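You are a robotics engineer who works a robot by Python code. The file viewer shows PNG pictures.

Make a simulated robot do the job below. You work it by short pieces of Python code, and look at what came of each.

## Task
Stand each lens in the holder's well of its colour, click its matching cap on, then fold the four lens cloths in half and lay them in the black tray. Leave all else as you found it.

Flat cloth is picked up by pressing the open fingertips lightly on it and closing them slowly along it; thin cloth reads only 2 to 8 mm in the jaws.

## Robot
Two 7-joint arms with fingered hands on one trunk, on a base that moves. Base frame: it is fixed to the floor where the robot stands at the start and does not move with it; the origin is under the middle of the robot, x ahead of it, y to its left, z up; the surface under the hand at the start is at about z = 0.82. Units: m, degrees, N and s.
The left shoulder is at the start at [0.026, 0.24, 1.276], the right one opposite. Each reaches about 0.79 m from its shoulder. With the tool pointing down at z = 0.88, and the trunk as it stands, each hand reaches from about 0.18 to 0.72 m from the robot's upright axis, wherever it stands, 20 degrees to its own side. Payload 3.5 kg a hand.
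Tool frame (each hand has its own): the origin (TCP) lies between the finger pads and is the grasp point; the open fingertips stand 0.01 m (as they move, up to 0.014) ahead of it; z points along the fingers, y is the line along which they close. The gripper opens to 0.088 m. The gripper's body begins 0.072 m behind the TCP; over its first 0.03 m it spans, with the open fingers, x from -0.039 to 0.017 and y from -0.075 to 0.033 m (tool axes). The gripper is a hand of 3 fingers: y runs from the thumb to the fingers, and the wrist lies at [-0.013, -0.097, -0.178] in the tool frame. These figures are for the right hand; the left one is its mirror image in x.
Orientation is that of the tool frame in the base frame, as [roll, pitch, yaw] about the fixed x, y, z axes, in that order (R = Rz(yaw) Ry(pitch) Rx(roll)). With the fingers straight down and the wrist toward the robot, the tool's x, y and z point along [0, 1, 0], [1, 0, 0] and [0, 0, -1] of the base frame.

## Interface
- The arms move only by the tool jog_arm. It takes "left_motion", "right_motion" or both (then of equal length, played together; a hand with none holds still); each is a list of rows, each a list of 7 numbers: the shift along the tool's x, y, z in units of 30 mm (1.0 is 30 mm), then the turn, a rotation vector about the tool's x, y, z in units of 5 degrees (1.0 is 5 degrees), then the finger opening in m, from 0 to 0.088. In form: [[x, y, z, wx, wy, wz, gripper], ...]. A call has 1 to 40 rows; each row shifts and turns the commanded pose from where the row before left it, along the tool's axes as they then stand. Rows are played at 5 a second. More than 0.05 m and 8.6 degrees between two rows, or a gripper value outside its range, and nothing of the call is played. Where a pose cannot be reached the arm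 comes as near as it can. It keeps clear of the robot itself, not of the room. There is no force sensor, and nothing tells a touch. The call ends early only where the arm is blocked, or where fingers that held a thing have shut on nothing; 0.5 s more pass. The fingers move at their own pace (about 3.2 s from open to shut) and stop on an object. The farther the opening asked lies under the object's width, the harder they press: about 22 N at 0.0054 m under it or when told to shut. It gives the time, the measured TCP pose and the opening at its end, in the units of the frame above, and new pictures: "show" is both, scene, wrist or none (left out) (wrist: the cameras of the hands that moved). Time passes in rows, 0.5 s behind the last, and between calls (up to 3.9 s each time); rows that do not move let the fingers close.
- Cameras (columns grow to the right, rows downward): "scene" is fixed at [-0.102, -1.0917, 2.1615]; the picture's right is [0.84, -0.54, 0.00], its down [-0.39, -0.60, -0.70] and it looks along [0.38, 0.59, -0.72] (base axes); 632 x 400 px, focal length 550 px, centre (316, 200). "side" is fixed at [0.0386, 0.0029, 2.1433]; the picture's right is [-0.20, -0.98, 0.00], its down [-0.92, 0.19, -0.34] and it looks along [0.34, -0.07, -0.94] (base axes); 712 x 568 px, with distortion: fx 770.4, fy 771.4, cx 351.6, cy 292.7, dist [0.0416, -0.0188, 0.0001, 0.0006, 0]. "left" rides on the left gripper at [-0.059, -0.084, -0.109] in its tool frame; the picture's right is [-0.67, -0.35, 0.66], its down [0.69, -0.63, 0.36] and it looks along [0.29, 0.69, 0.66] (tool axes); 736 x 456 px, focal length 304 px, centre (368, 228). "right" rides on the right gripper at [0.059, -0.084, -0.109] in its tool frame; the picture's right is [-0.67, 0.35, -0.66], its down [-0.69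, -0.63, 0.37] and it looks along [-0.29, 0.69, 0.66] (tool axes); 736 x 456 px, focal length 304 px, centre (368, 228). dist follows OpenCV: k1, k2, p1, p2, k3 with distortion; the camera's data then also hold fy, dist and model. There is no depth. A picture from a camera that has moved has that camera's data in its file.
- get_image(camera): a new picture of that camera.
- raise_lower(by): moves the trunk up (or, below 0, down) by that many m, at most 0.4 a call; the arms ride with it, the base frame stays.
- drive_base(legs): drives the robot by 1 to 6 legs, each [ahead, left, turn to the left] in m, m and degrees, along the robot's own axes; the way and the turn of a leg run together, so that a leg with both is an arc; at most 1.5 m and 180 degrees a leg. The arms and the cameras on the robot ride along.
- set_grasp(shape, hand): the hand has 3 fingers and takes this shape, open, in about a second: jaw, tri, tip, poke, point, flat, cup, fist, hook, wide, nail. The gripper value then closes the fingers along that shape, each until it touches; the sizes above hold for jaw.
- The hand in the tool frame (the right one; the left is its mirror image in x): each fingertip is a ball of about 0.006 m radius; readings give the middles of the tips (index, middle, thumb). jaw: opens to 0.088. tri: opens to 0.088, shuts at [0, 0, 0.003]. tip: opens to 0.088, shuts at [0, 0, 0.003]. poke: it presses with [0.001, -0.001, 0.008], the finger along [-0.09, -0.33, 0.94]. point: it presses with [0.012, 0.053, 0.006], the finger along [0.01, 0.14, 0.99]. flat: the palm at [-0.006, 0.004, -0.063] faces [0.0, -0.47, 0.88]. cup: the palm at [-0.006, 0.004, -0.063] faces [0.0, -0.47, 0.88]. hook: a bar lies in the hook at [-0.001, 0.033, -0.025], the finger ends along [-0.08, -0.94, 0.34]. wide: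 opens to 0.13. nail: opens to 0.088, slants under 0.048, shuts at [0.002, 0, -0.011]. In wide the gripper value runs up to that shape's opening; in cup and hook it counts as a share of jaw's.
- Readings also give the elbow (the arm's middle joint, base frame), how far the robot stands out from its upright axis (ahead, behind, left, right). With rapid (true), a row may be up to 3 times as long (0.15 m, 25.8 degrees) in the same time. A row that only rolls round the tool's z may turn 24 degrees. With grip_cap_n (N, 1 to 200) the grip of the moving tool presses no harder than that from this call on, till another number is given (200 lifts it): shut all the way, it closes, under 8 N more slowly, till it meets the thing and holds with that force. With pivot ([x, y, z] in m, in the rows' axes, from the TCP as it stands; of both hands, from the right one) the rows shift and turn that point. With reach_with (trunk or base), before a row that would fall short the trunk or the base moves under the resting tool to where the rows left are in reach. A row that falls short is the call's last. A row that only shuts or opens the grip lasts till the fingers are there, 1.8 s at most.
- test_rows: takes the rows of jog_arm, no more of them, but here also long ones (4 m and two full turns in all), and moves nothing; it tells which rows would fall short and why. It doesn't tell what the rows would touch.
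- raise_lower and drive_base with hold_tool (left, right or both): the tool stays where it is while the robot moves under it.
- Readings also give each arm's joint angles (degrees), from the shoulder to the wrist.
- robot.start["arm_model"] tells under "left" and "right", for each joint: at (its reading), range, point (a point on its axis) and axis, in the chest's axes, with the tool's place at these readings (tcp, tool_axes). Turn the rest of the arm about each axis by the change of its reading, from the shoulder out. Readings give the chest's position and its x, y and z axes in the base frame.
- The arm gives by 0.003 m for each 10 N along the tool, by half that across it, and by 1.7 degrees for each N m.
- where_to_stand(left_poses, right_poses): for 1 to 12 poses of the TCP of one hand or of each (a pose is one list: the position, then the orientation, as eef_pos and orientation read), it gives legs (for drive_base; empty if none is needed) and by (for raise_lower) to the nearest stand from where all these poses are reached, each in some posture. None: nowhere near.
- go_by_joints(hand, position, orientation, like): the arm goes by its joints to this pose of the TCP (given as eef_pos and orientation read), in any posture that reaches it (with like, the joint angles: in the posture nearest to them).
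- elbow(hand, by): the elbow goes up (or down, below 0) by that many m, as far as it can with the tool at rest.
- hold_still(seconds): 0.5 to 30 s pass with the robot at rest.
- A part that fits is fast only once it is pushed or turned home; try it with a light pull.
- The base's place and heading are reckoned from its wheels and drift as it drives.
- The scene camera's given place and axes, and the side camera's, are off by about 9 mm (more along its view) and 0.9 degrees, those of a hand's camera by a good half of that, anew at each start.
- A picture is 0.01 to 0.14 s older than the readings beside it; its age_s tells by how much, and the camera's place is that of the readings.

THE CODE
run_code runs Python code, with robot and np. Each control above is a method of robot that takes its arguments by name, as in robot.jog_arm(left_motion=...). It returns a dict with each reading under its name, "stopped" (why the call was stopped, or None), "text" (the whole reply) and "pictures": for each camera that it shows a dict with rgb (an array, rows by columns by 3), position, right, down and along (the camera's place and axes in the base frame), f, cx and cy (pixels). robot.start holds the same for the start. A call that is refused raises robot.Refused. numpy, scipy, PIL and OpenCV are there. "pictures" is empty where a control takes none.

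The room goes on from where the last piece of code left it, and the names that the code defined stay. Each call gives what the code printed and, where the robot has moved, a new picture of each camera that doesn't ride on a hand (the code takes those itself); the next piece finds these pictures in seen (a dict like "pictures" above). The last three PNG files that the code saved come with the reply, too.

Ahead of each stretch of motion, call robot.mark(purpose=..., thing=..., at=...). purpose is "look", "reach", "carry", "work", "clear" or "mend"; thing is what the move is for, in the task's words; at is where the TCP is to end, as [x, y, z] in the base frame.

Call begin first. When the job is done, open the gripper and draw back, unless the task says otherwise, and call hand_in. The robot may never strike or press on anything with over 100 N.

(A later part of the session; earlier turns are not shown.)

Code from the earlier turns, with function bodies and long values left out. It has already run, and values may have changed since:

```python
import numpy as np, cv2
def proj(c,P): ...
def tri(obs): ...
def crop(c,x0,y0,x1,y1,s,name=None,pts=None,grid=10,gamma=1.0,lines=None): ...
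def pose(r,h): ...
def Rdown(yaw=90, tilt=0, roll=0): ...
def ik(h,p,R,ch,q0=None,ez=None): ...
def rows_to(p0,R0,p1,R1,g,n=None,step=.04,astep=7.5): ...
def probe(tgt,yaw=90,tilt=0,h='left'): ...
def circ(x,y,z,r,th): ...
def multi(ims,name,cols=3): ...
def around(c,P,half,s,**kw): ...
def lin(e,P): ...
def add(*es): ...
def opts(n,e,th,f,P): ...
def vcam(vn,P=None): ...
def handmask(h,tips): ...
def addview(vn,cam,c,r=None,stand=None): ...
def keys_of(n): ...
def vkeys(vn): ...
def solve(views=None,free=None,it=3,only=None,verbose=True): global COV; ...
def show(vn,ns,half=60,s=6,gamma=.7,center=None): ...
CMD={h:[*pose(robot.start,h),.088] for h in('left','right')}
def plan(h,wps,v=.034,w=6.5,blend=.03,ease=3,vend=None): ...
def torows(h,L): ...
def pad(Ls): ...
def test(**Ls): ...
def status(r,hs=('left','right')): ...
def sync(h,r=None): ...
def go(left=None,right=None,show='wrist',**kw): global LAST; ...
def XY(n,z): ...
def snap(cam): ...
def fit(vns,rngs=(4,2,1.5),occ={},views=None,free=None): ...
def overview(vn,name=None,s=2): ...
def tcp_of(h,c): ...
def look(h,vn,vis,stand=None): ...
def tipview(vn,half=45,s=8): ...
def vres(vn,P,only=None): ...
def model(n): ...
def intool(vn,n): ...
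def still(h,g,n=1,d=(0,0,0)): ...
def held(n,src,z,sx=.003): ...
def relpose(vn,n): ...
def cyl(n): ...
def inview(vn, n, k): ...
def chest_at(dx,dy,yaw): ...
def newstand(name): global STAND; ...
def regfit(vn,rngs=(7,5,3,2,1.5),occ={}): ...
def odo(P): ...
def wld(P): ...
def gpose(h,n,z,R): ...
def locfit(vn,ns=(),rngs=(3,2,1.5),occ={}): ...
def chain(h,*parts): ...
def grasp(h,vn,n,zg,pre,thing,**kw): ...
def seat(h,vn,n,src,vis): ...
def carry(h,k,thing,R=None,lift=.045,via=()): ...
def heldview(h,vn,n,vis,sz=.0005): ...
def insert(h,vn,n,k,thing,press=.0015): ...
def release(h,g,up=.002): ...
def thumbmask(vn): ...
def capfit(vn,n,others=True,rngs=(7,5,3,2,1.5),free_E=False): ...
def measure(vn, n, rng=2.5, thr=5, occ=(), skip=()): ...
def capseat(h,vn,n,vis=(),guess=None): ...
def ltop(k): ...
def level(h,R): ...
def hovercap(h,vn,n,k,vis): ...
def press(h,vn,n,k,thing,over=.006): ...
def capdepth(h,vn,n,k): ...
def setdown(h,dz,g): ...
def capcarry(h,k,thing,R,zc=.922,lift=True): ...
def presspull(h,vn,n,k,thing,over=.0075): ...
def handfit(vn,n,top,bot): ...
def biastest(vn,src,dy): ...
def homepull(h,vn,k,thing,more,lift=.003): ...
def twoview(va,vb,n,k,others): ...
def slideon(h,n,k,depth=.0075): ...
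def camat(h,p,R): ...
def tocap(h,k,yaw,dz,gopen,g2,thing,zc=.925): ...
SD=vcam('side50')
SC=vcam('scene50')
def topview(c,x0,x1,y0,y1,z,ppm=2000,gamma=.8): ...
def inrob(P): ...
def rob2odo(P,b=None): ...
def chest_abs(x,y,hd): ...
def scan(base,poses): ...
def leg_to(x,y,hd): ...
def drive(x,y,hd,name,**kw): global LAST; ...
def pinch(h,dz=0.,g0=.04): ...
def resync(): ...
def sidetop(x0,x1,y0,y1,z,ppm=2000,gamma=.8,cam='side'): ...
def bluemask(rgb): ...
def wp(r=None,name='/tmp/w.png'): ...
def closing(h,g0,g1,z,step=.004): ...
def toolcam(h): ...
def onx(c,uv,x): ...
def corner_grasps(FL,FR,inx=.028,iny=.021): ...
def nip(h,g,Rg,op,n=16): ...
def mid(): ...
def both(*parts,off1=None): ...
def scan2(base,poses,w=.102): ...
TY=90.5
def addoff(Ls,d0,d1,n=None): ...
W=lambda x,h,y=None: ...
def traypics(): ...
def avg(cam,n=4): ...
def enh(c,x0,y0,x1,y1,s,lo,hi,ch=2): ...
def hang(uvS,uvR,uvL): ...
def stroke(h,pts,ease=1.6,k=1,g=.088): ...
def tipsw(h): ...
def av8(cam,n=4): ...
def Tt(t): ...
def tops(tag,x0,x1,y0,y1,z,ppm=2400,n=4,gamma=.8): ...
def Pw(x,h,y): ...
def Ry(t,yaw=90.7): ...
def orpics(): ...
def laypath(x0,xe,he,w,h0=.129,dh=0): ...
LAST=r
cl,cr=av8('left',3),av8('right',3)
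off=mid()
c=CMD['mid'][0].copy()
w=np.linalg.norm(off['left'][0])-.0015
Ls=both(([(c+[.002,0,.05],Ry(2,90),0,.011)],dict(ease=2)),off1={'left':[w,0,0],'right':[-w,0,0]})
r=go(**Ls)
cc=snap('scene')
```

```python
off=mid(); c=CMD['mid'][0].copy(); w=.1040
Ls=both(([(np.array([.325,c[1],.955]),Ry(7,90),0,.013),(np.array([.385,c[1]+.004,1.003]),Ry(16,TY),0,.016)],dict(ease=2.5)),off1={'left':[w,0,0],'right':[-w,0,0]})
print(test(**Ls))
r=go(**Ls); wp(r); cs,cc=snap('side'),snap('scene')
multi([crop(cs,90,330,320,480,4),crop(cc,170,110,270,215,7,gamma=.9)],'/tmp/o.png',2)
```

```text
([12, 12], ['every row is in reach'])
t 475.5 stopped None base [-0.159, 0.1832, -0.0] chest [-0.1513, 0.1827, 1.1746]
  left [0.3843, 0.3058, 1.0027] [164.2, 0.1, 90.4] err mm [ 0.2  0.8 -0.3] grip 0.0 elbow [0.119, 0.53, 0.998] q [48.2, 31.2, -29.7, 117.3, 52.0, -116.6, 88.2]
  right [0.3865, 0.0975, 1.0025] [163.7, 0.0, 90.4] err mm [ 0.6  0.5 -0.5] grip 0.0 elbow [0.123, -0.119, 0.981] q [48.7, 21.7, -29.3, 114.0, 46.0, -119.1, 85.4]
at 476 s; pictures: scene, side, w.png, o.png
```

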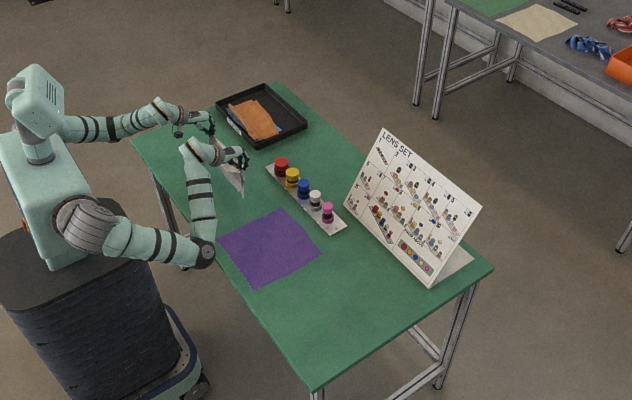

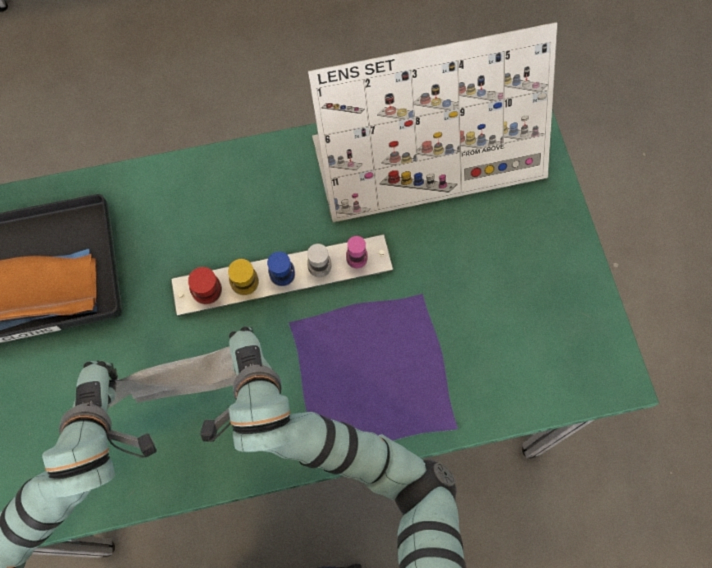

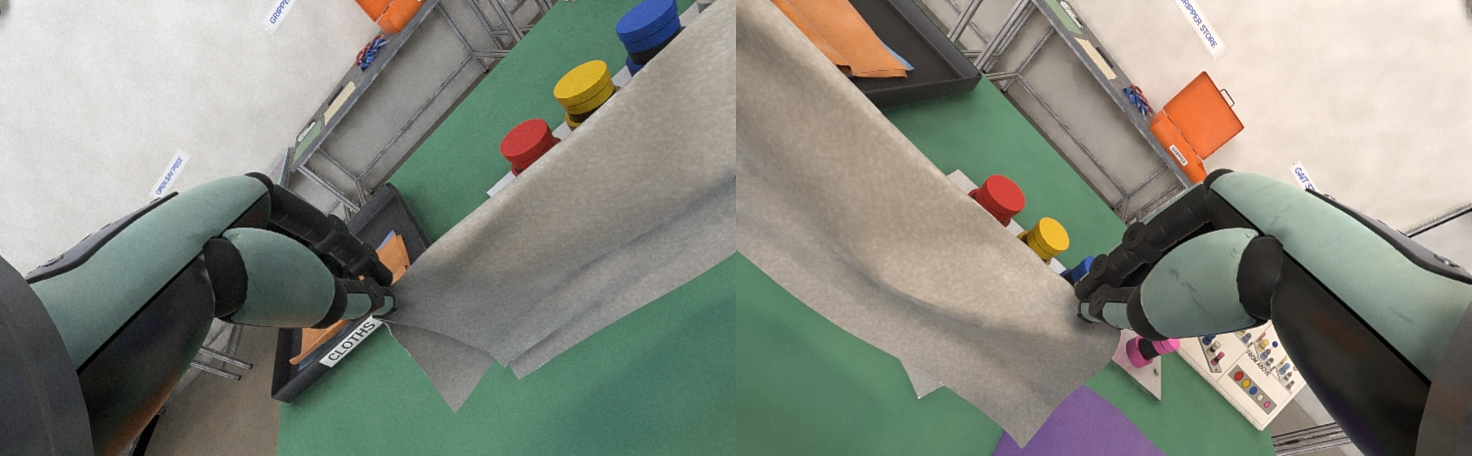

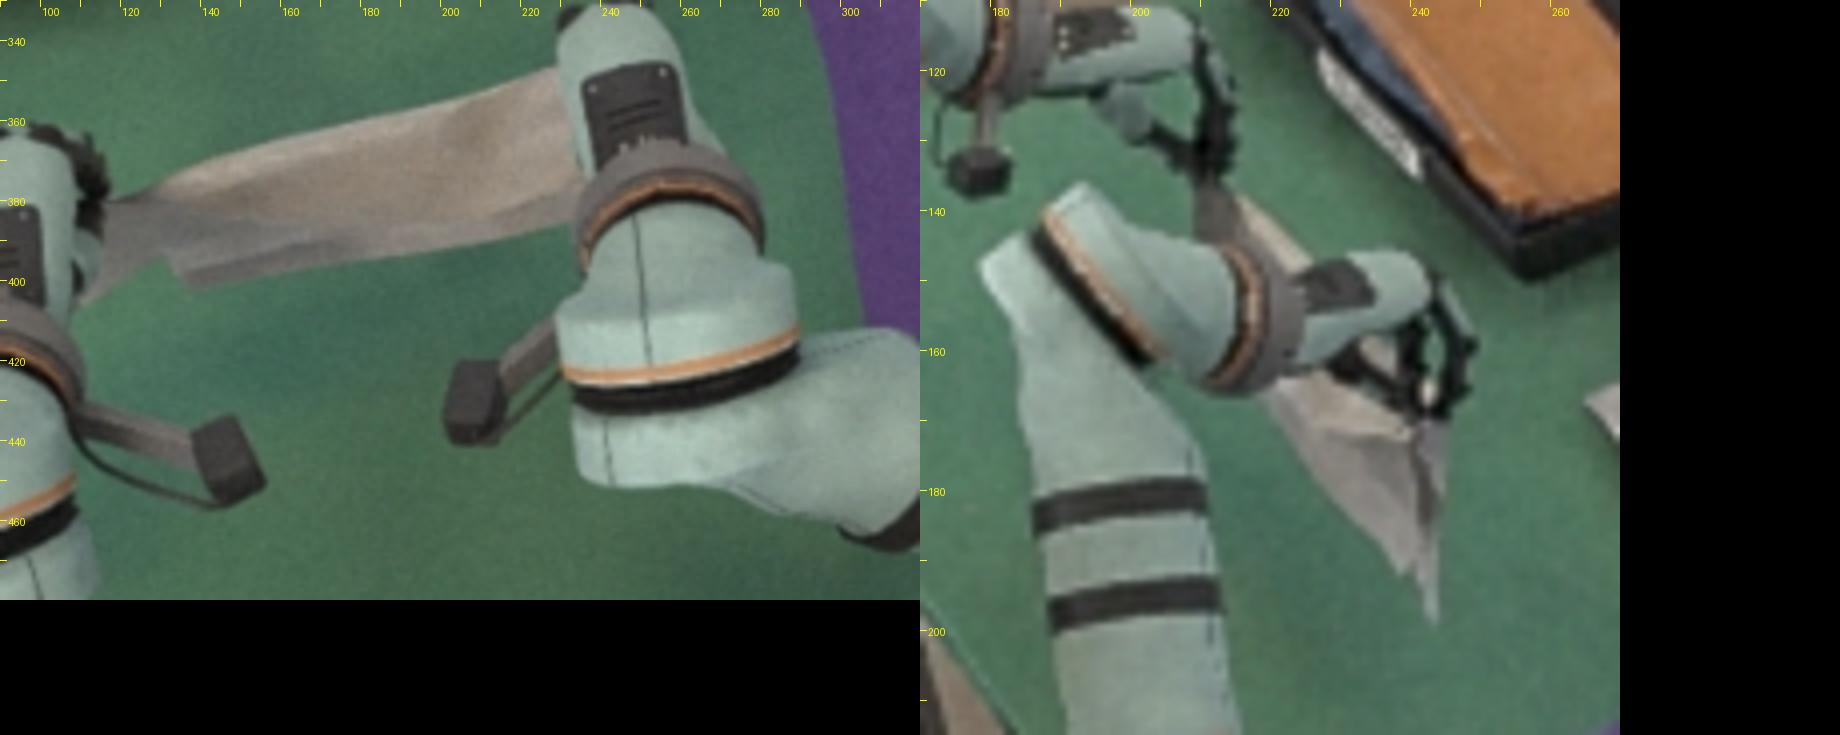

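```python
look('left','hL3',[]); look('right','hR3',[]); vl,vr=vcam('hL3'),vcam('hR3')
pr=wld(pose(LAST,'right')[0]); pl=wld(pose(LAST,'left')[0])
def T2(a,b):
    P=tri([a,b]); return P,np.round([np.linalg.norm(proj(c,P)[0]-uv) for c,uv in(a,b)],1)
for nm,a,b,p in(('near L',(vl,(521,379)),(SD,(137.5,403)),pl),('far L',(vl,(456,412)),(SD,(107,407.5)),pl),
                ('R outer',(vr,(288,448)),(SC,(238.8,192.3)),pr),('R inner',(vr,(183,399)),(SC,(243.3,199)),pr),
                ('R outer alt',(vr,(288,448)),(SC,(243.3,199)),pr),('R inner alt',(vr,(183,399)),(SC,(238.8,192.3)),pr)):
    P,e=T2(a,b); print(nm,P,P-p,e)
cl,cr=snap('left'),snap('right')
multi([crop(cl,360,230,620,430,3),crop(cr,130,250,400,456,3)],'/tmp/a.png',2)
```

```text
hL3 tcp [0.3841 0.3057 1.0027] minus cmd mm [ 0.   0.7 -0.3] deg [-0.13  0.13 -0.2 ]
hR3 tcp [0.3865 0.0972 1.0025] minus cmd mm [ 0.6  0.2 -0.5] deg [ 0.07 -0.29 -0.05]
near L [0.3731 0.3034 0.8887] [-0.0112 -0.0094 -0.114 ] [1.6 0.6]
far L [0.3739 0.3495 0.8972] [-0.0104  0.0367 -0.1055] [0.4 0.2]
R outer [0.353  0.0732 0.9297] [-0.0335 -0.0313 -0.0728] [8.5 1.1]
R inner [0.3803 0.1129 0.8484] [-0.0062  0.0084 -0.1541] [7.6 1.2]
R outer alt [0.361  0.0602 0.907 ] [-0.0255 -0.0443 -0.0955] [3.3 0.5]
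R inner alt [0.3695 0.1195 0.8797] [-0.017   0.015  -0.1228] [12.3  1.7]
at 476 s; pictures: a.png
```

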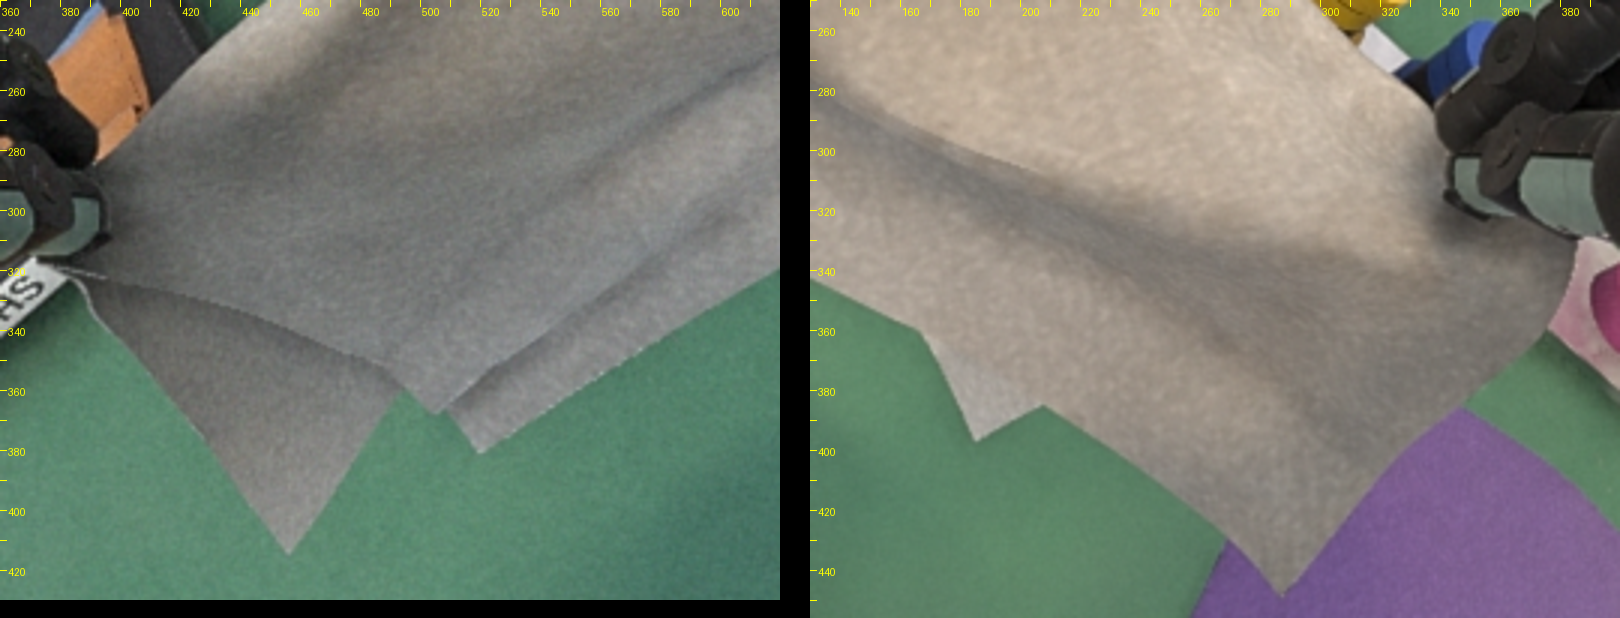

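```python
robot.mark(purpose='mend',thing='white lens cloth',at=[0.24,0.20,0.84])
mid(); c=CMD['mid'][0].copy(); y=c[1]
Ls=both(([(Pw(.432,.172,y),Ry(24,TY),0,.014),(Pw(.43,.15,y),Ry(26,TY),0,.01),(Pw(.392,.112,y),Ry(25,TY),0,.013),(Pw(.335,.085,y),Ry(21,TY),0,.014),(Pw(.283,.056,y),Ry(16,TY),0,.013),(Pw(.242,.021,y),Ry(10,TY),0,.01)],dict(ease=2)))
print(test(**Ls))
r=go(**Ls); wp(r); cs=snap('side'); sidetop(.18,.46,.0,.40,.824,2400).save('/tmp/b.png')
```

```text
([26, 26], ['every row is in reach'])
t 481.8 stopped None base [-0.159, 0.1832, -0.0] chest [-0.1528, 0.1827, 1.1747]
  left [0.2412, 0.3058, 0.8401] [170.2, 0.2, 90.6] err mm [0.1 0.8 0.1] grip 0.0 elbow [-0.014, 0.562, 0.921] q [20.3, 33.1, -45.3, 130.4, 27.2, -107.1, 93.3]
  right [0.2425, 0.0975, 0.8396] [170.2, 0.1, 90.8] err mm [-0.4  0.5 -0.4] grip 0.0 elbow [-0.009, -0.157, 0.904] q [21.3, 25.0, -46.7, 126.8, 24.4, -109.7, 90.9]
at 482 s; pictures: scene, side, w.png, b.png
```

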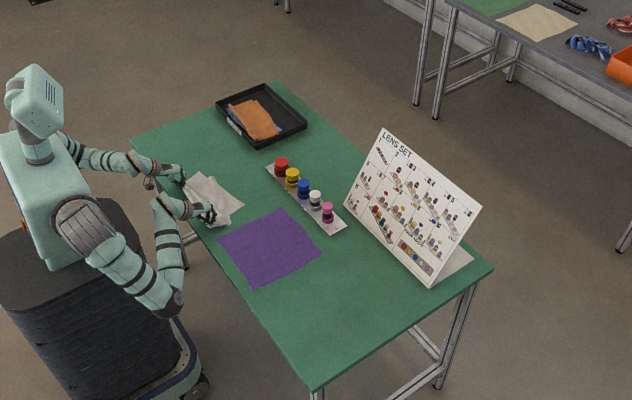

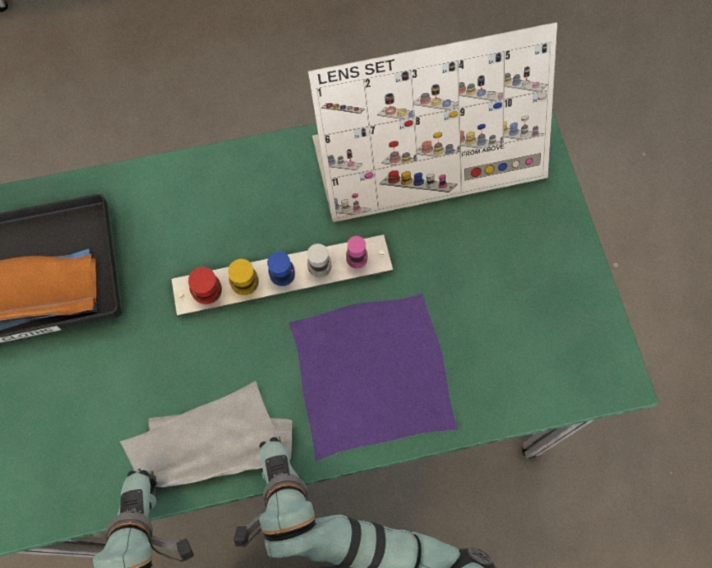

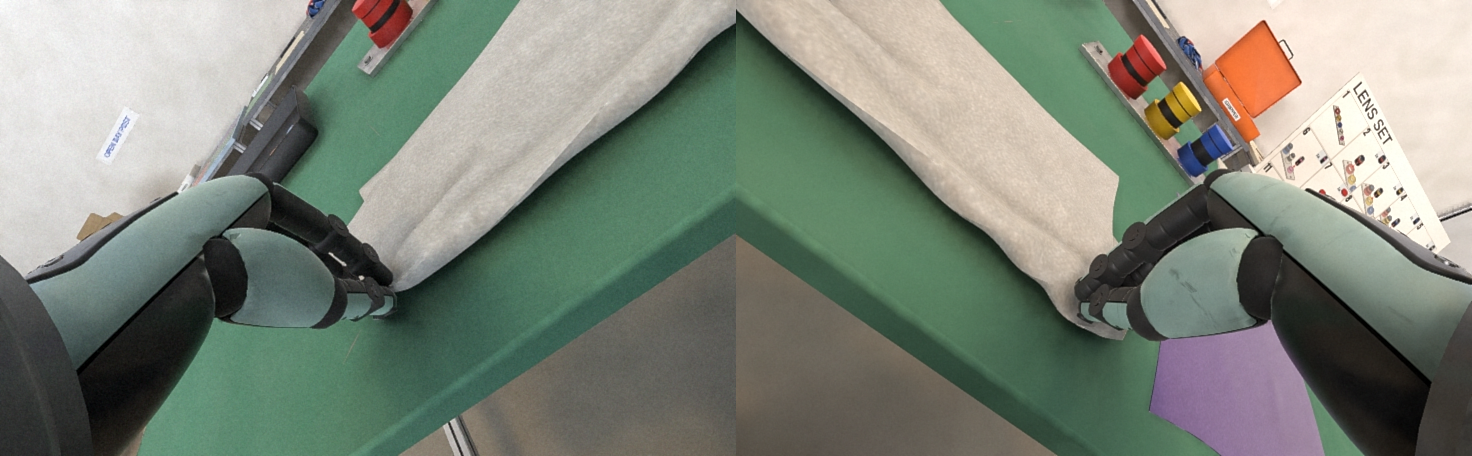

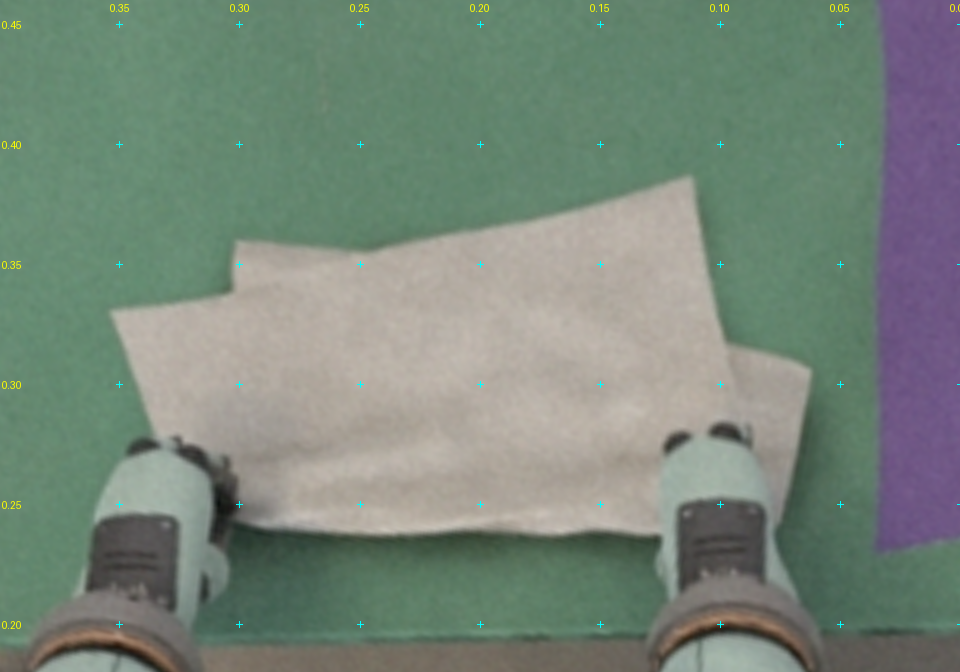

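```python
Mw=np.array([.238,.204]); UV={'left':(.058,.092),'right':(.036,-.092)}
def topp(h,a,z):
    a=np.radians(a); u,v=UV[h]; p=Mw+u*np.array([np.cos(a),np.sin(a)])+v*np.array([-np.sin(a),np.cos(a)]); return odo([*p,z])
Ls={}
for h in UV:
    p,R,_=CMD[h]; g=topp(h,12.9,.8303); Rg=Rdown(102.9,0)
    Ls[h]=chain(h,[(p,R,.008),(p,R,.014),(p,R,.018),(p+[0,0,.001],R,.018)],([(p+[0,0,.018],None,.018,.007),(g+[0,0,.026],Rg,.018,.014),(g+[0,0,.008],None,None,.008),(g,None,None,.004)],dict(ease=1.5)))
print(test(**Ls))
keep={h:list(CMD[h]) for h in UV}
S_={h:[(topp(h,a,.8303),Rdown(90+a,0),.018) for a in 12.9-25.5*(1-np.cos(np.linspace(0,np.pi,15)[1:]))/2] for h in UV}
print(test(**{h:Ls[h]+S_[h] for h in UV}))
r=go(**Ls); wp(r); sidetop(.18,.46,.0,.40,.824,2400).save('/tmp/b.png')
```

```text
([16, 16], ['every row is in reach'])
([30, 30], ['every row is in reach'])
t 486.4 stopped None base [-0.159, 0.1832, -0.0] chest [-0.1527, 0.1824, 1.1747]
  left [0.274, 0.3003, 0.831] [-179.9, 0.0, 103.0] err mm [0.  0.7 0.7] grip 0.0181 elbow [0.008, 0.4981, 0.903] q [24.0, 19.9, -36.0, 118.4, 37.9, -122.8, 98.7]
  right [0.2939, 0.116, 0.8309] [179.8, 0.2, 102.9] err mm [0.3 0.6 0.6] grip 0.0185 elbow [0.047, -0.147, 0.927] q [32.0, 24.3, -41.1, 113.0, 42.8, -102.2, 75.0]
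at 487 s; pictures: scene, side, w.png, b.png
```

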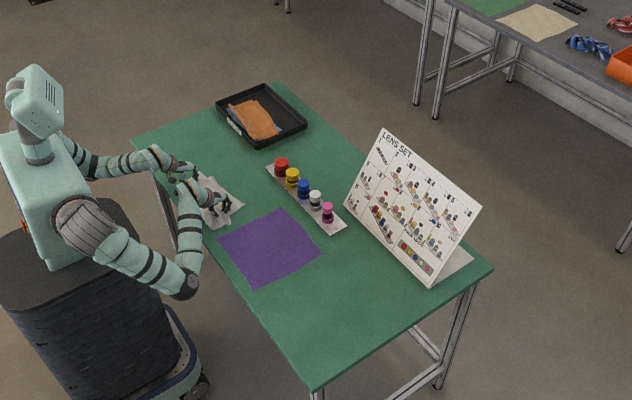

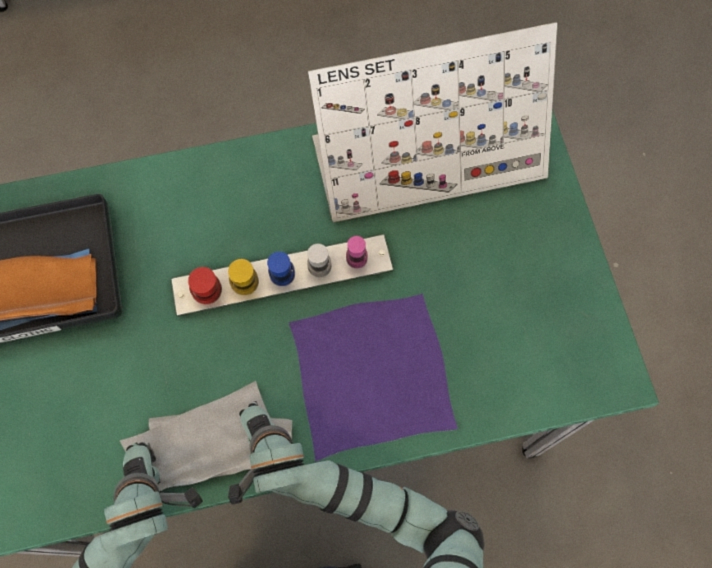

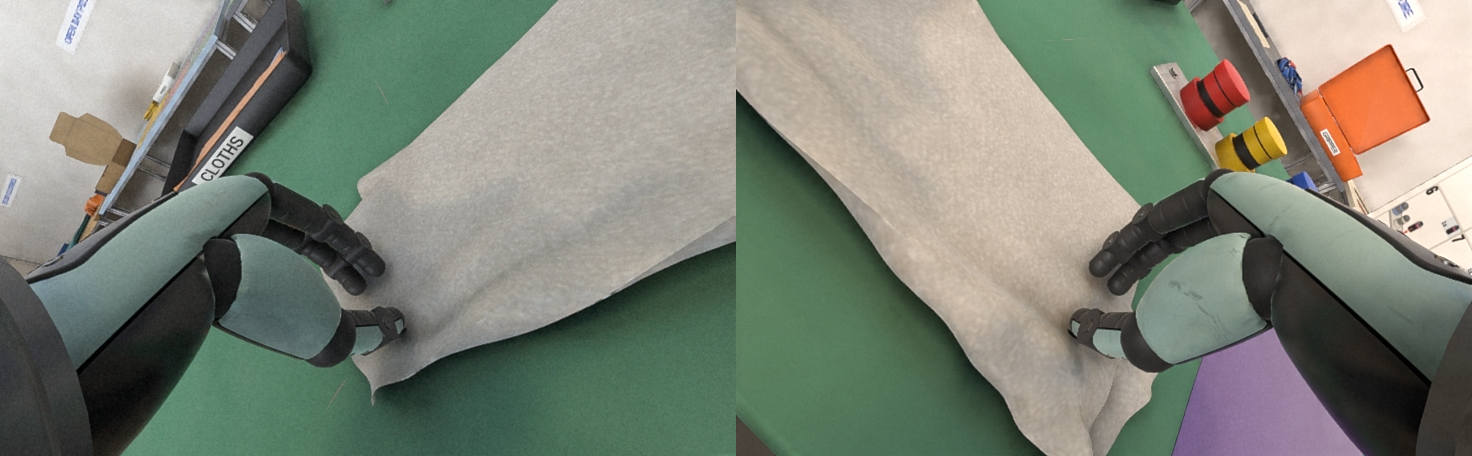

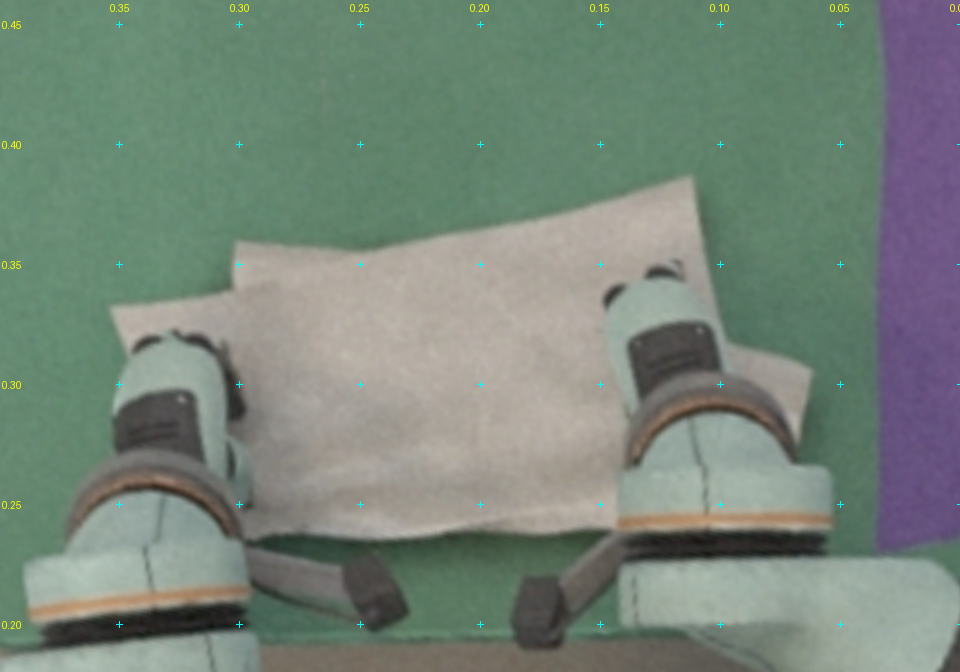

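```python
S_={h:[(topp(h,a,.8299),Rdown(90+a,0),.018) for a in 12.9-25.5*(1-np.cos(np.linspace(0,np.pi,15)[1:]))/2] for h in UV}
r=go(**S_); wp(r); sidetop(.18,.46,.0,.40,.824,2400).save('/tmp/b.png')
cc=snap('scene'); crop(cc,165,150,260,240,9,name='/tmp/c.png')
```

```text
t 490.0 stopped None base [-0.159, 0.1832, -0.0] chest [-0.1523, 0.1829, 1.1744]
  left [0.3153, 0.2753, 0.8302] [-180.0, 0.0, 77.5] err mm [0.6 1.2 0.3] grip 0.0166 elbow [0.058, 0.536, 0.944] q [34.3, 29.7, -40.6, 110.9, 46.0, -96.9, 73.3]
  right [0.2539, 0.0999, 0.8308] [179.9, -0.1, 77.5] err mm [0.8 0.5 0.9] grip 0.017 elbow [-0.007, -0.097, 0.889] q [21.7, 12.6, -38.4, 118.7, 32.3, -126.2, 98.6]
at 491 s; pictures: scene, side, w.png, b.png, c.png
```

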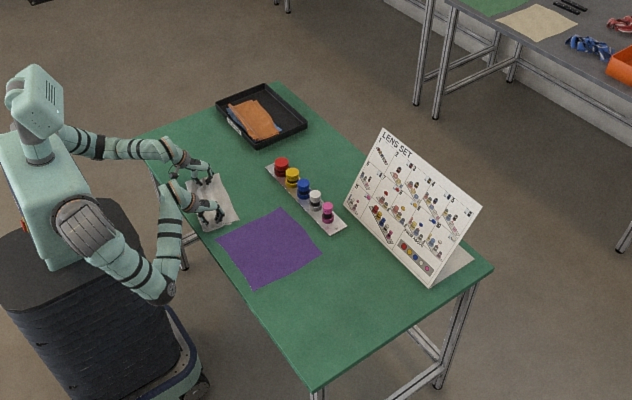

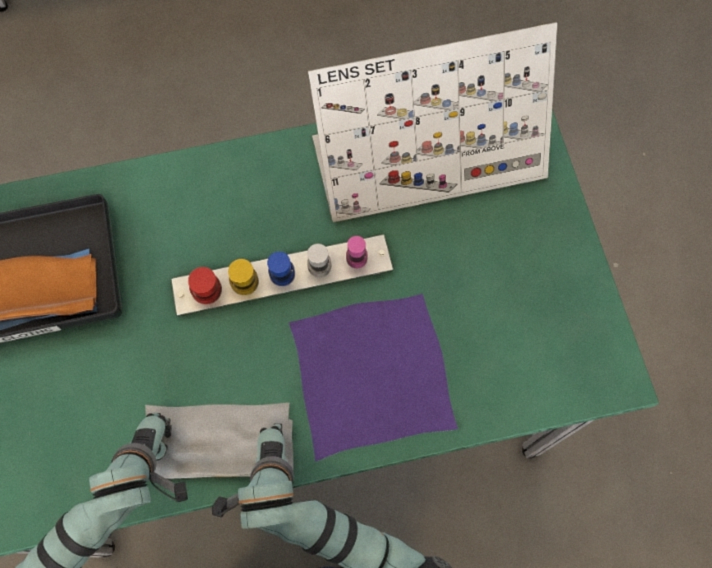

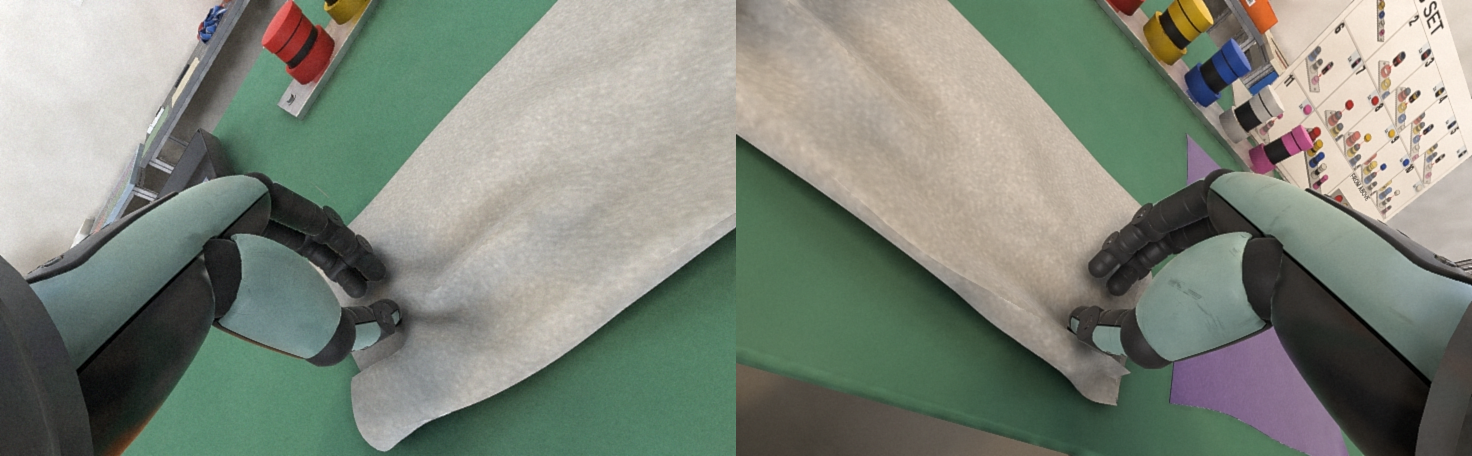

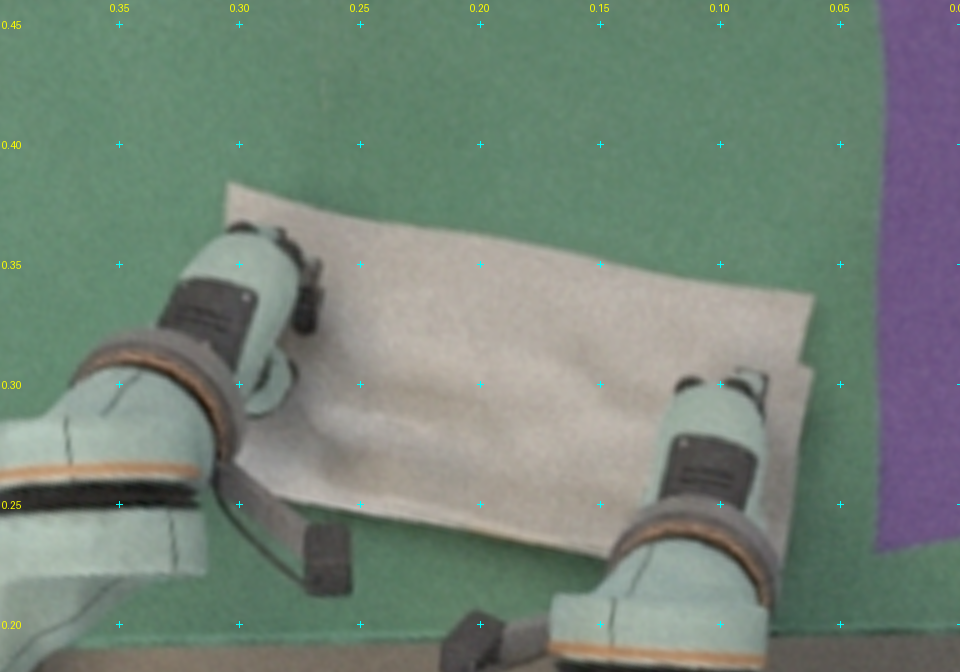

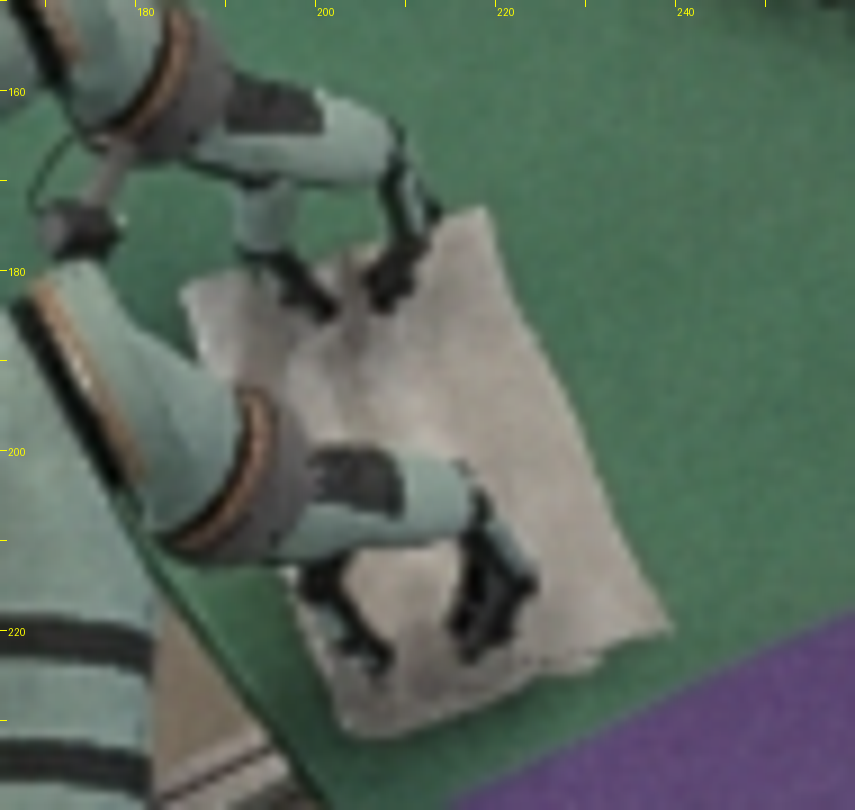

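```python
robot.mark(purpose='reach',thing='white lens cloth',at=[0.25,0.19,0.83])
nw=np.array([np.cos(np.radians(-11)),np.sin(np.radians(-11))])
G={'left':np.array([.2555,.302])+nw*.0115,'right':np.array([.219,.098])+nw*.0115}; Rg=Rdown(79,4.5); Ls={}
for h in G:
    p,R,_=CMD[h]; g=odo([*G[h],.829])
    Ls[h]=plan(h,[(p+[0,0,.02],None,.02,.008),(g+[0,0,.036],Rg,.029,.014)],ease=2)
print(test(**Ls))
r=go(**Ls); wp(r); sidetop(.18,.46,.0,.40,.824,2400).save('/tmp/b.png'); tops('w7',.18,.40,.03,.36,.826,ppm=2400,n=1);
```

```text
([9, 9], ['every row is in reach'])
t 493.0 stopped None base [-0.159, 0.1832, -0.0] chest [-0.1527, 0.1829, 1.1744]
  left [0.267, 0.2936, 0.865] [175.5, -0.1, 79.0] err mm [0.2 0.8 0. ] grip 0.0281 elbow [0.026, 0.561, 0.938] q [27.7, 33.8, -39.1, 127.4, 44.8, -105.4, 80.6]
  right [0.2303, 0.0897, 0.8647] [175.3, 0.0, 79.2] err mm [ 0.   0.9 -0.3] grip 0.0285 elbow [-0.023, -0.103, 0.885] q [18.7, 13.4, -39.6, 128.9, 31.0, -132.2, 98.6]
w7l tcp [0.2671 0.2936 0.865 ] minus cmd mm [ 0.3  0.8 -0. ] deg [ 0.02 -0.08 -0.05]
w7r tcp [0.2303 0.0895 0.8648] minus cmd mm [ 0.   0.7 -0.2] deg [-0.01 -0.18  0.21]
at 493 s; pictures: scene, side, w.png, b.png, top.png
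```

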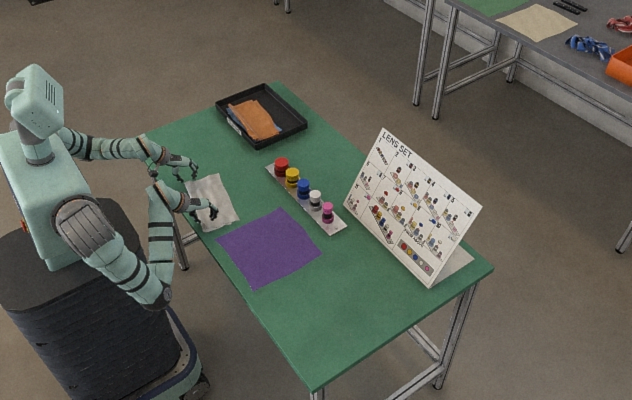

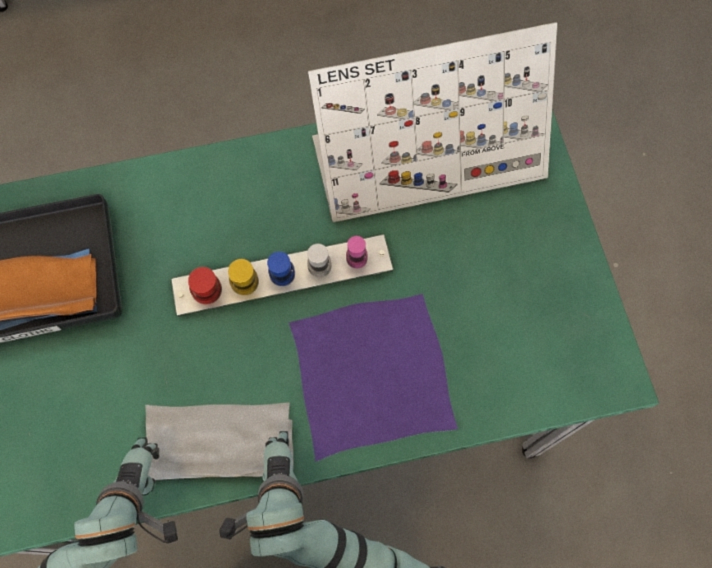

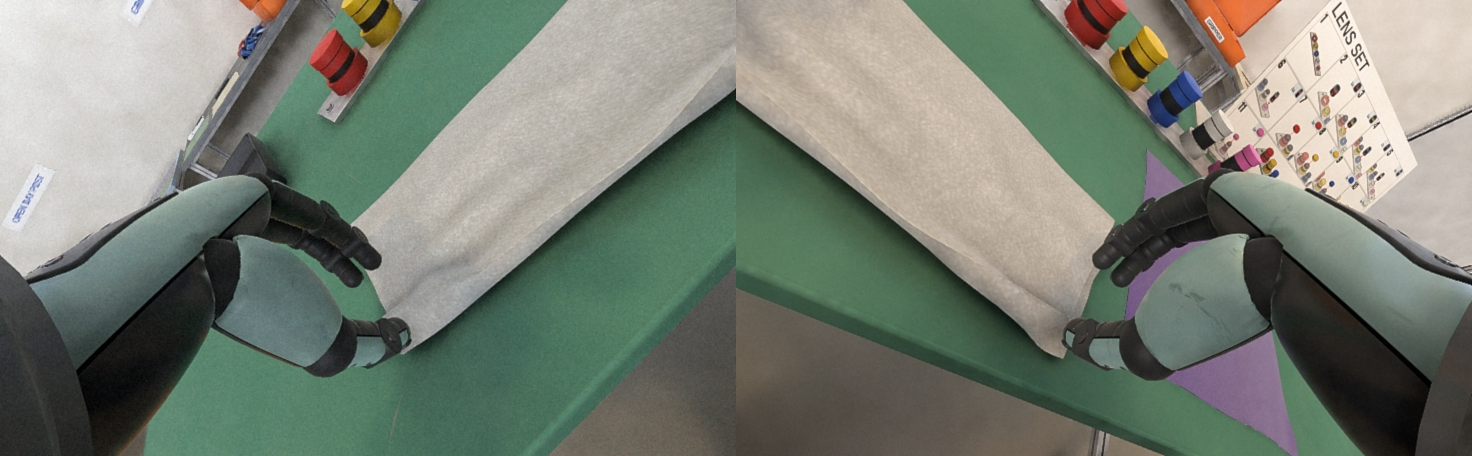

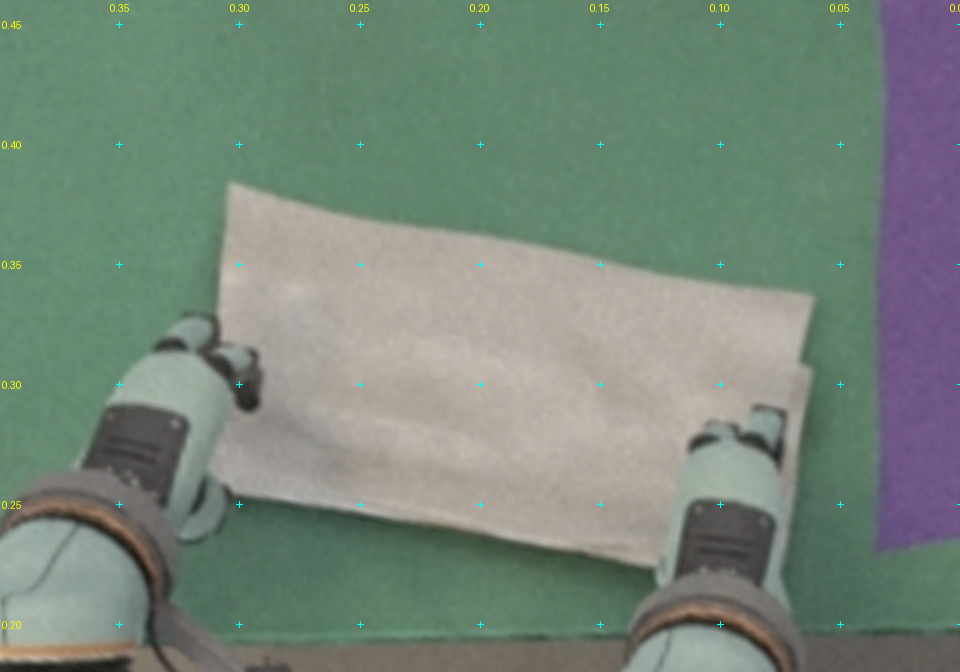

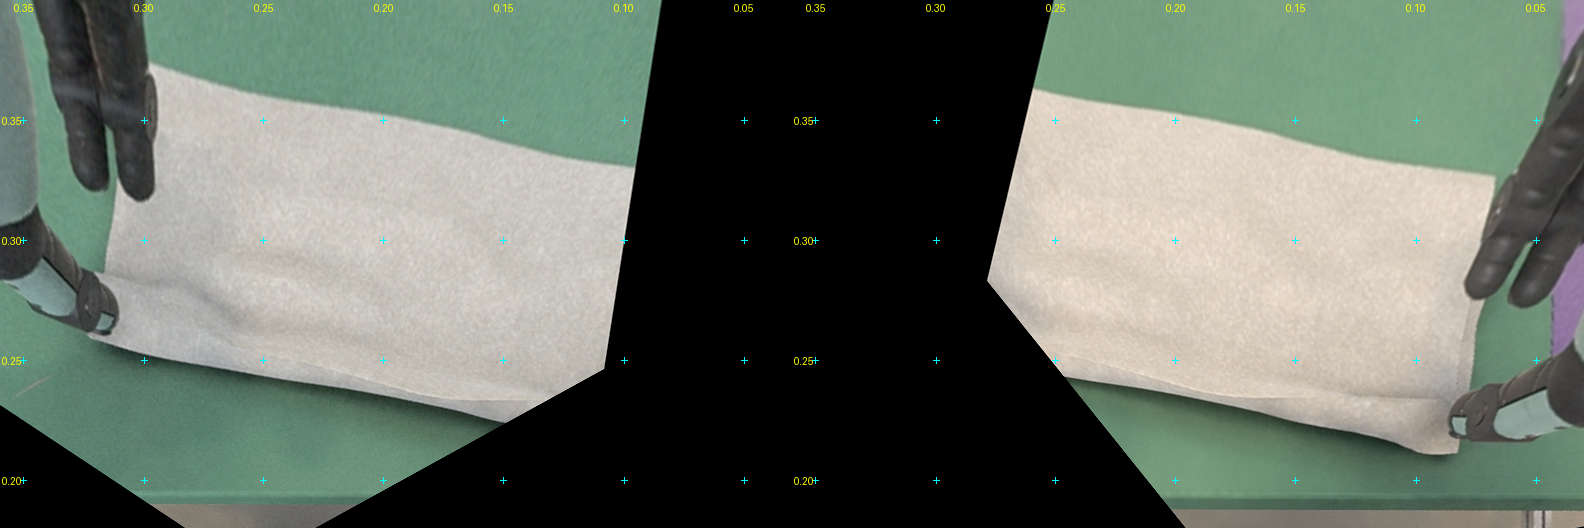

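```python
G={'left':np.array([.2653,.2985]),'right':np.array([.2273,.1015])}; n3=np.r_[nw,0]; Ls={}
for h in G:
    g=odo([*G[h],.829])
    Ls[h]=chain(h,([(g+[0,0,.01],Rg,.029,.012),(g,None,None,.005)],dict(ease=1.5)),[(g,Rg,.029)]+[(g+n3*.016*min(1,(i+1)/6)+[0,0,.0005*min(1,(i+1)/6)],Rg,0) for i in range(11)])
print(test(**Ls))
r=go(**Ls,grip_cap_n=7); P=wp(r); sidetop(.18,.46,.0,.40,.824,2400).save('/tmp/b.png')
multi([crop(P['left'],330,210,470,350,6),crop(P['right'],270,210,410,350,6)],'/tmp/a.png',2); print(LAST['left_fingertips'],LAST['right_fingertips'])
```

```text
([18, 18], ['every row is in reach'])
t 496.7 stopped None base [-0.159, 0.1832, -0.0] chest [-0.156, 0.1831, 1.1743]
  left [0.2793, 0.2891, 0.8325] [175.6, 0.0, 78.9] err mm [-1.7  0.7  3. ] grip 0.0 elbow [0.025, 0.558, 0.935] q [27.6, 33.1, -41.7, 120.4, 39.0, -96.4, 77.1]
  right [0.2407, 0.093, 0.8326] [175.4, -0.1, 79.2] err mm [-2.3  1.6  3.1] grip 0.0 elbow [-0.014, -0.121, 0.891] q [20.3, 17.4, -42.7, 122.8, 28.3, -122.7, 99.7]
[[-0.0071, -0.0001, 0.0023], [0.0081, -0.0009, 0.0035], [0.0012, -0.0104, 0.005]] [[0.0054, 0.001, 0.0034], [-0.009, 0.0005, 0.0043], [-0.0002, -0.0107, 0.0055]]
at 497 s; pictures: scene, side, w.png, b.png, a.png
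```

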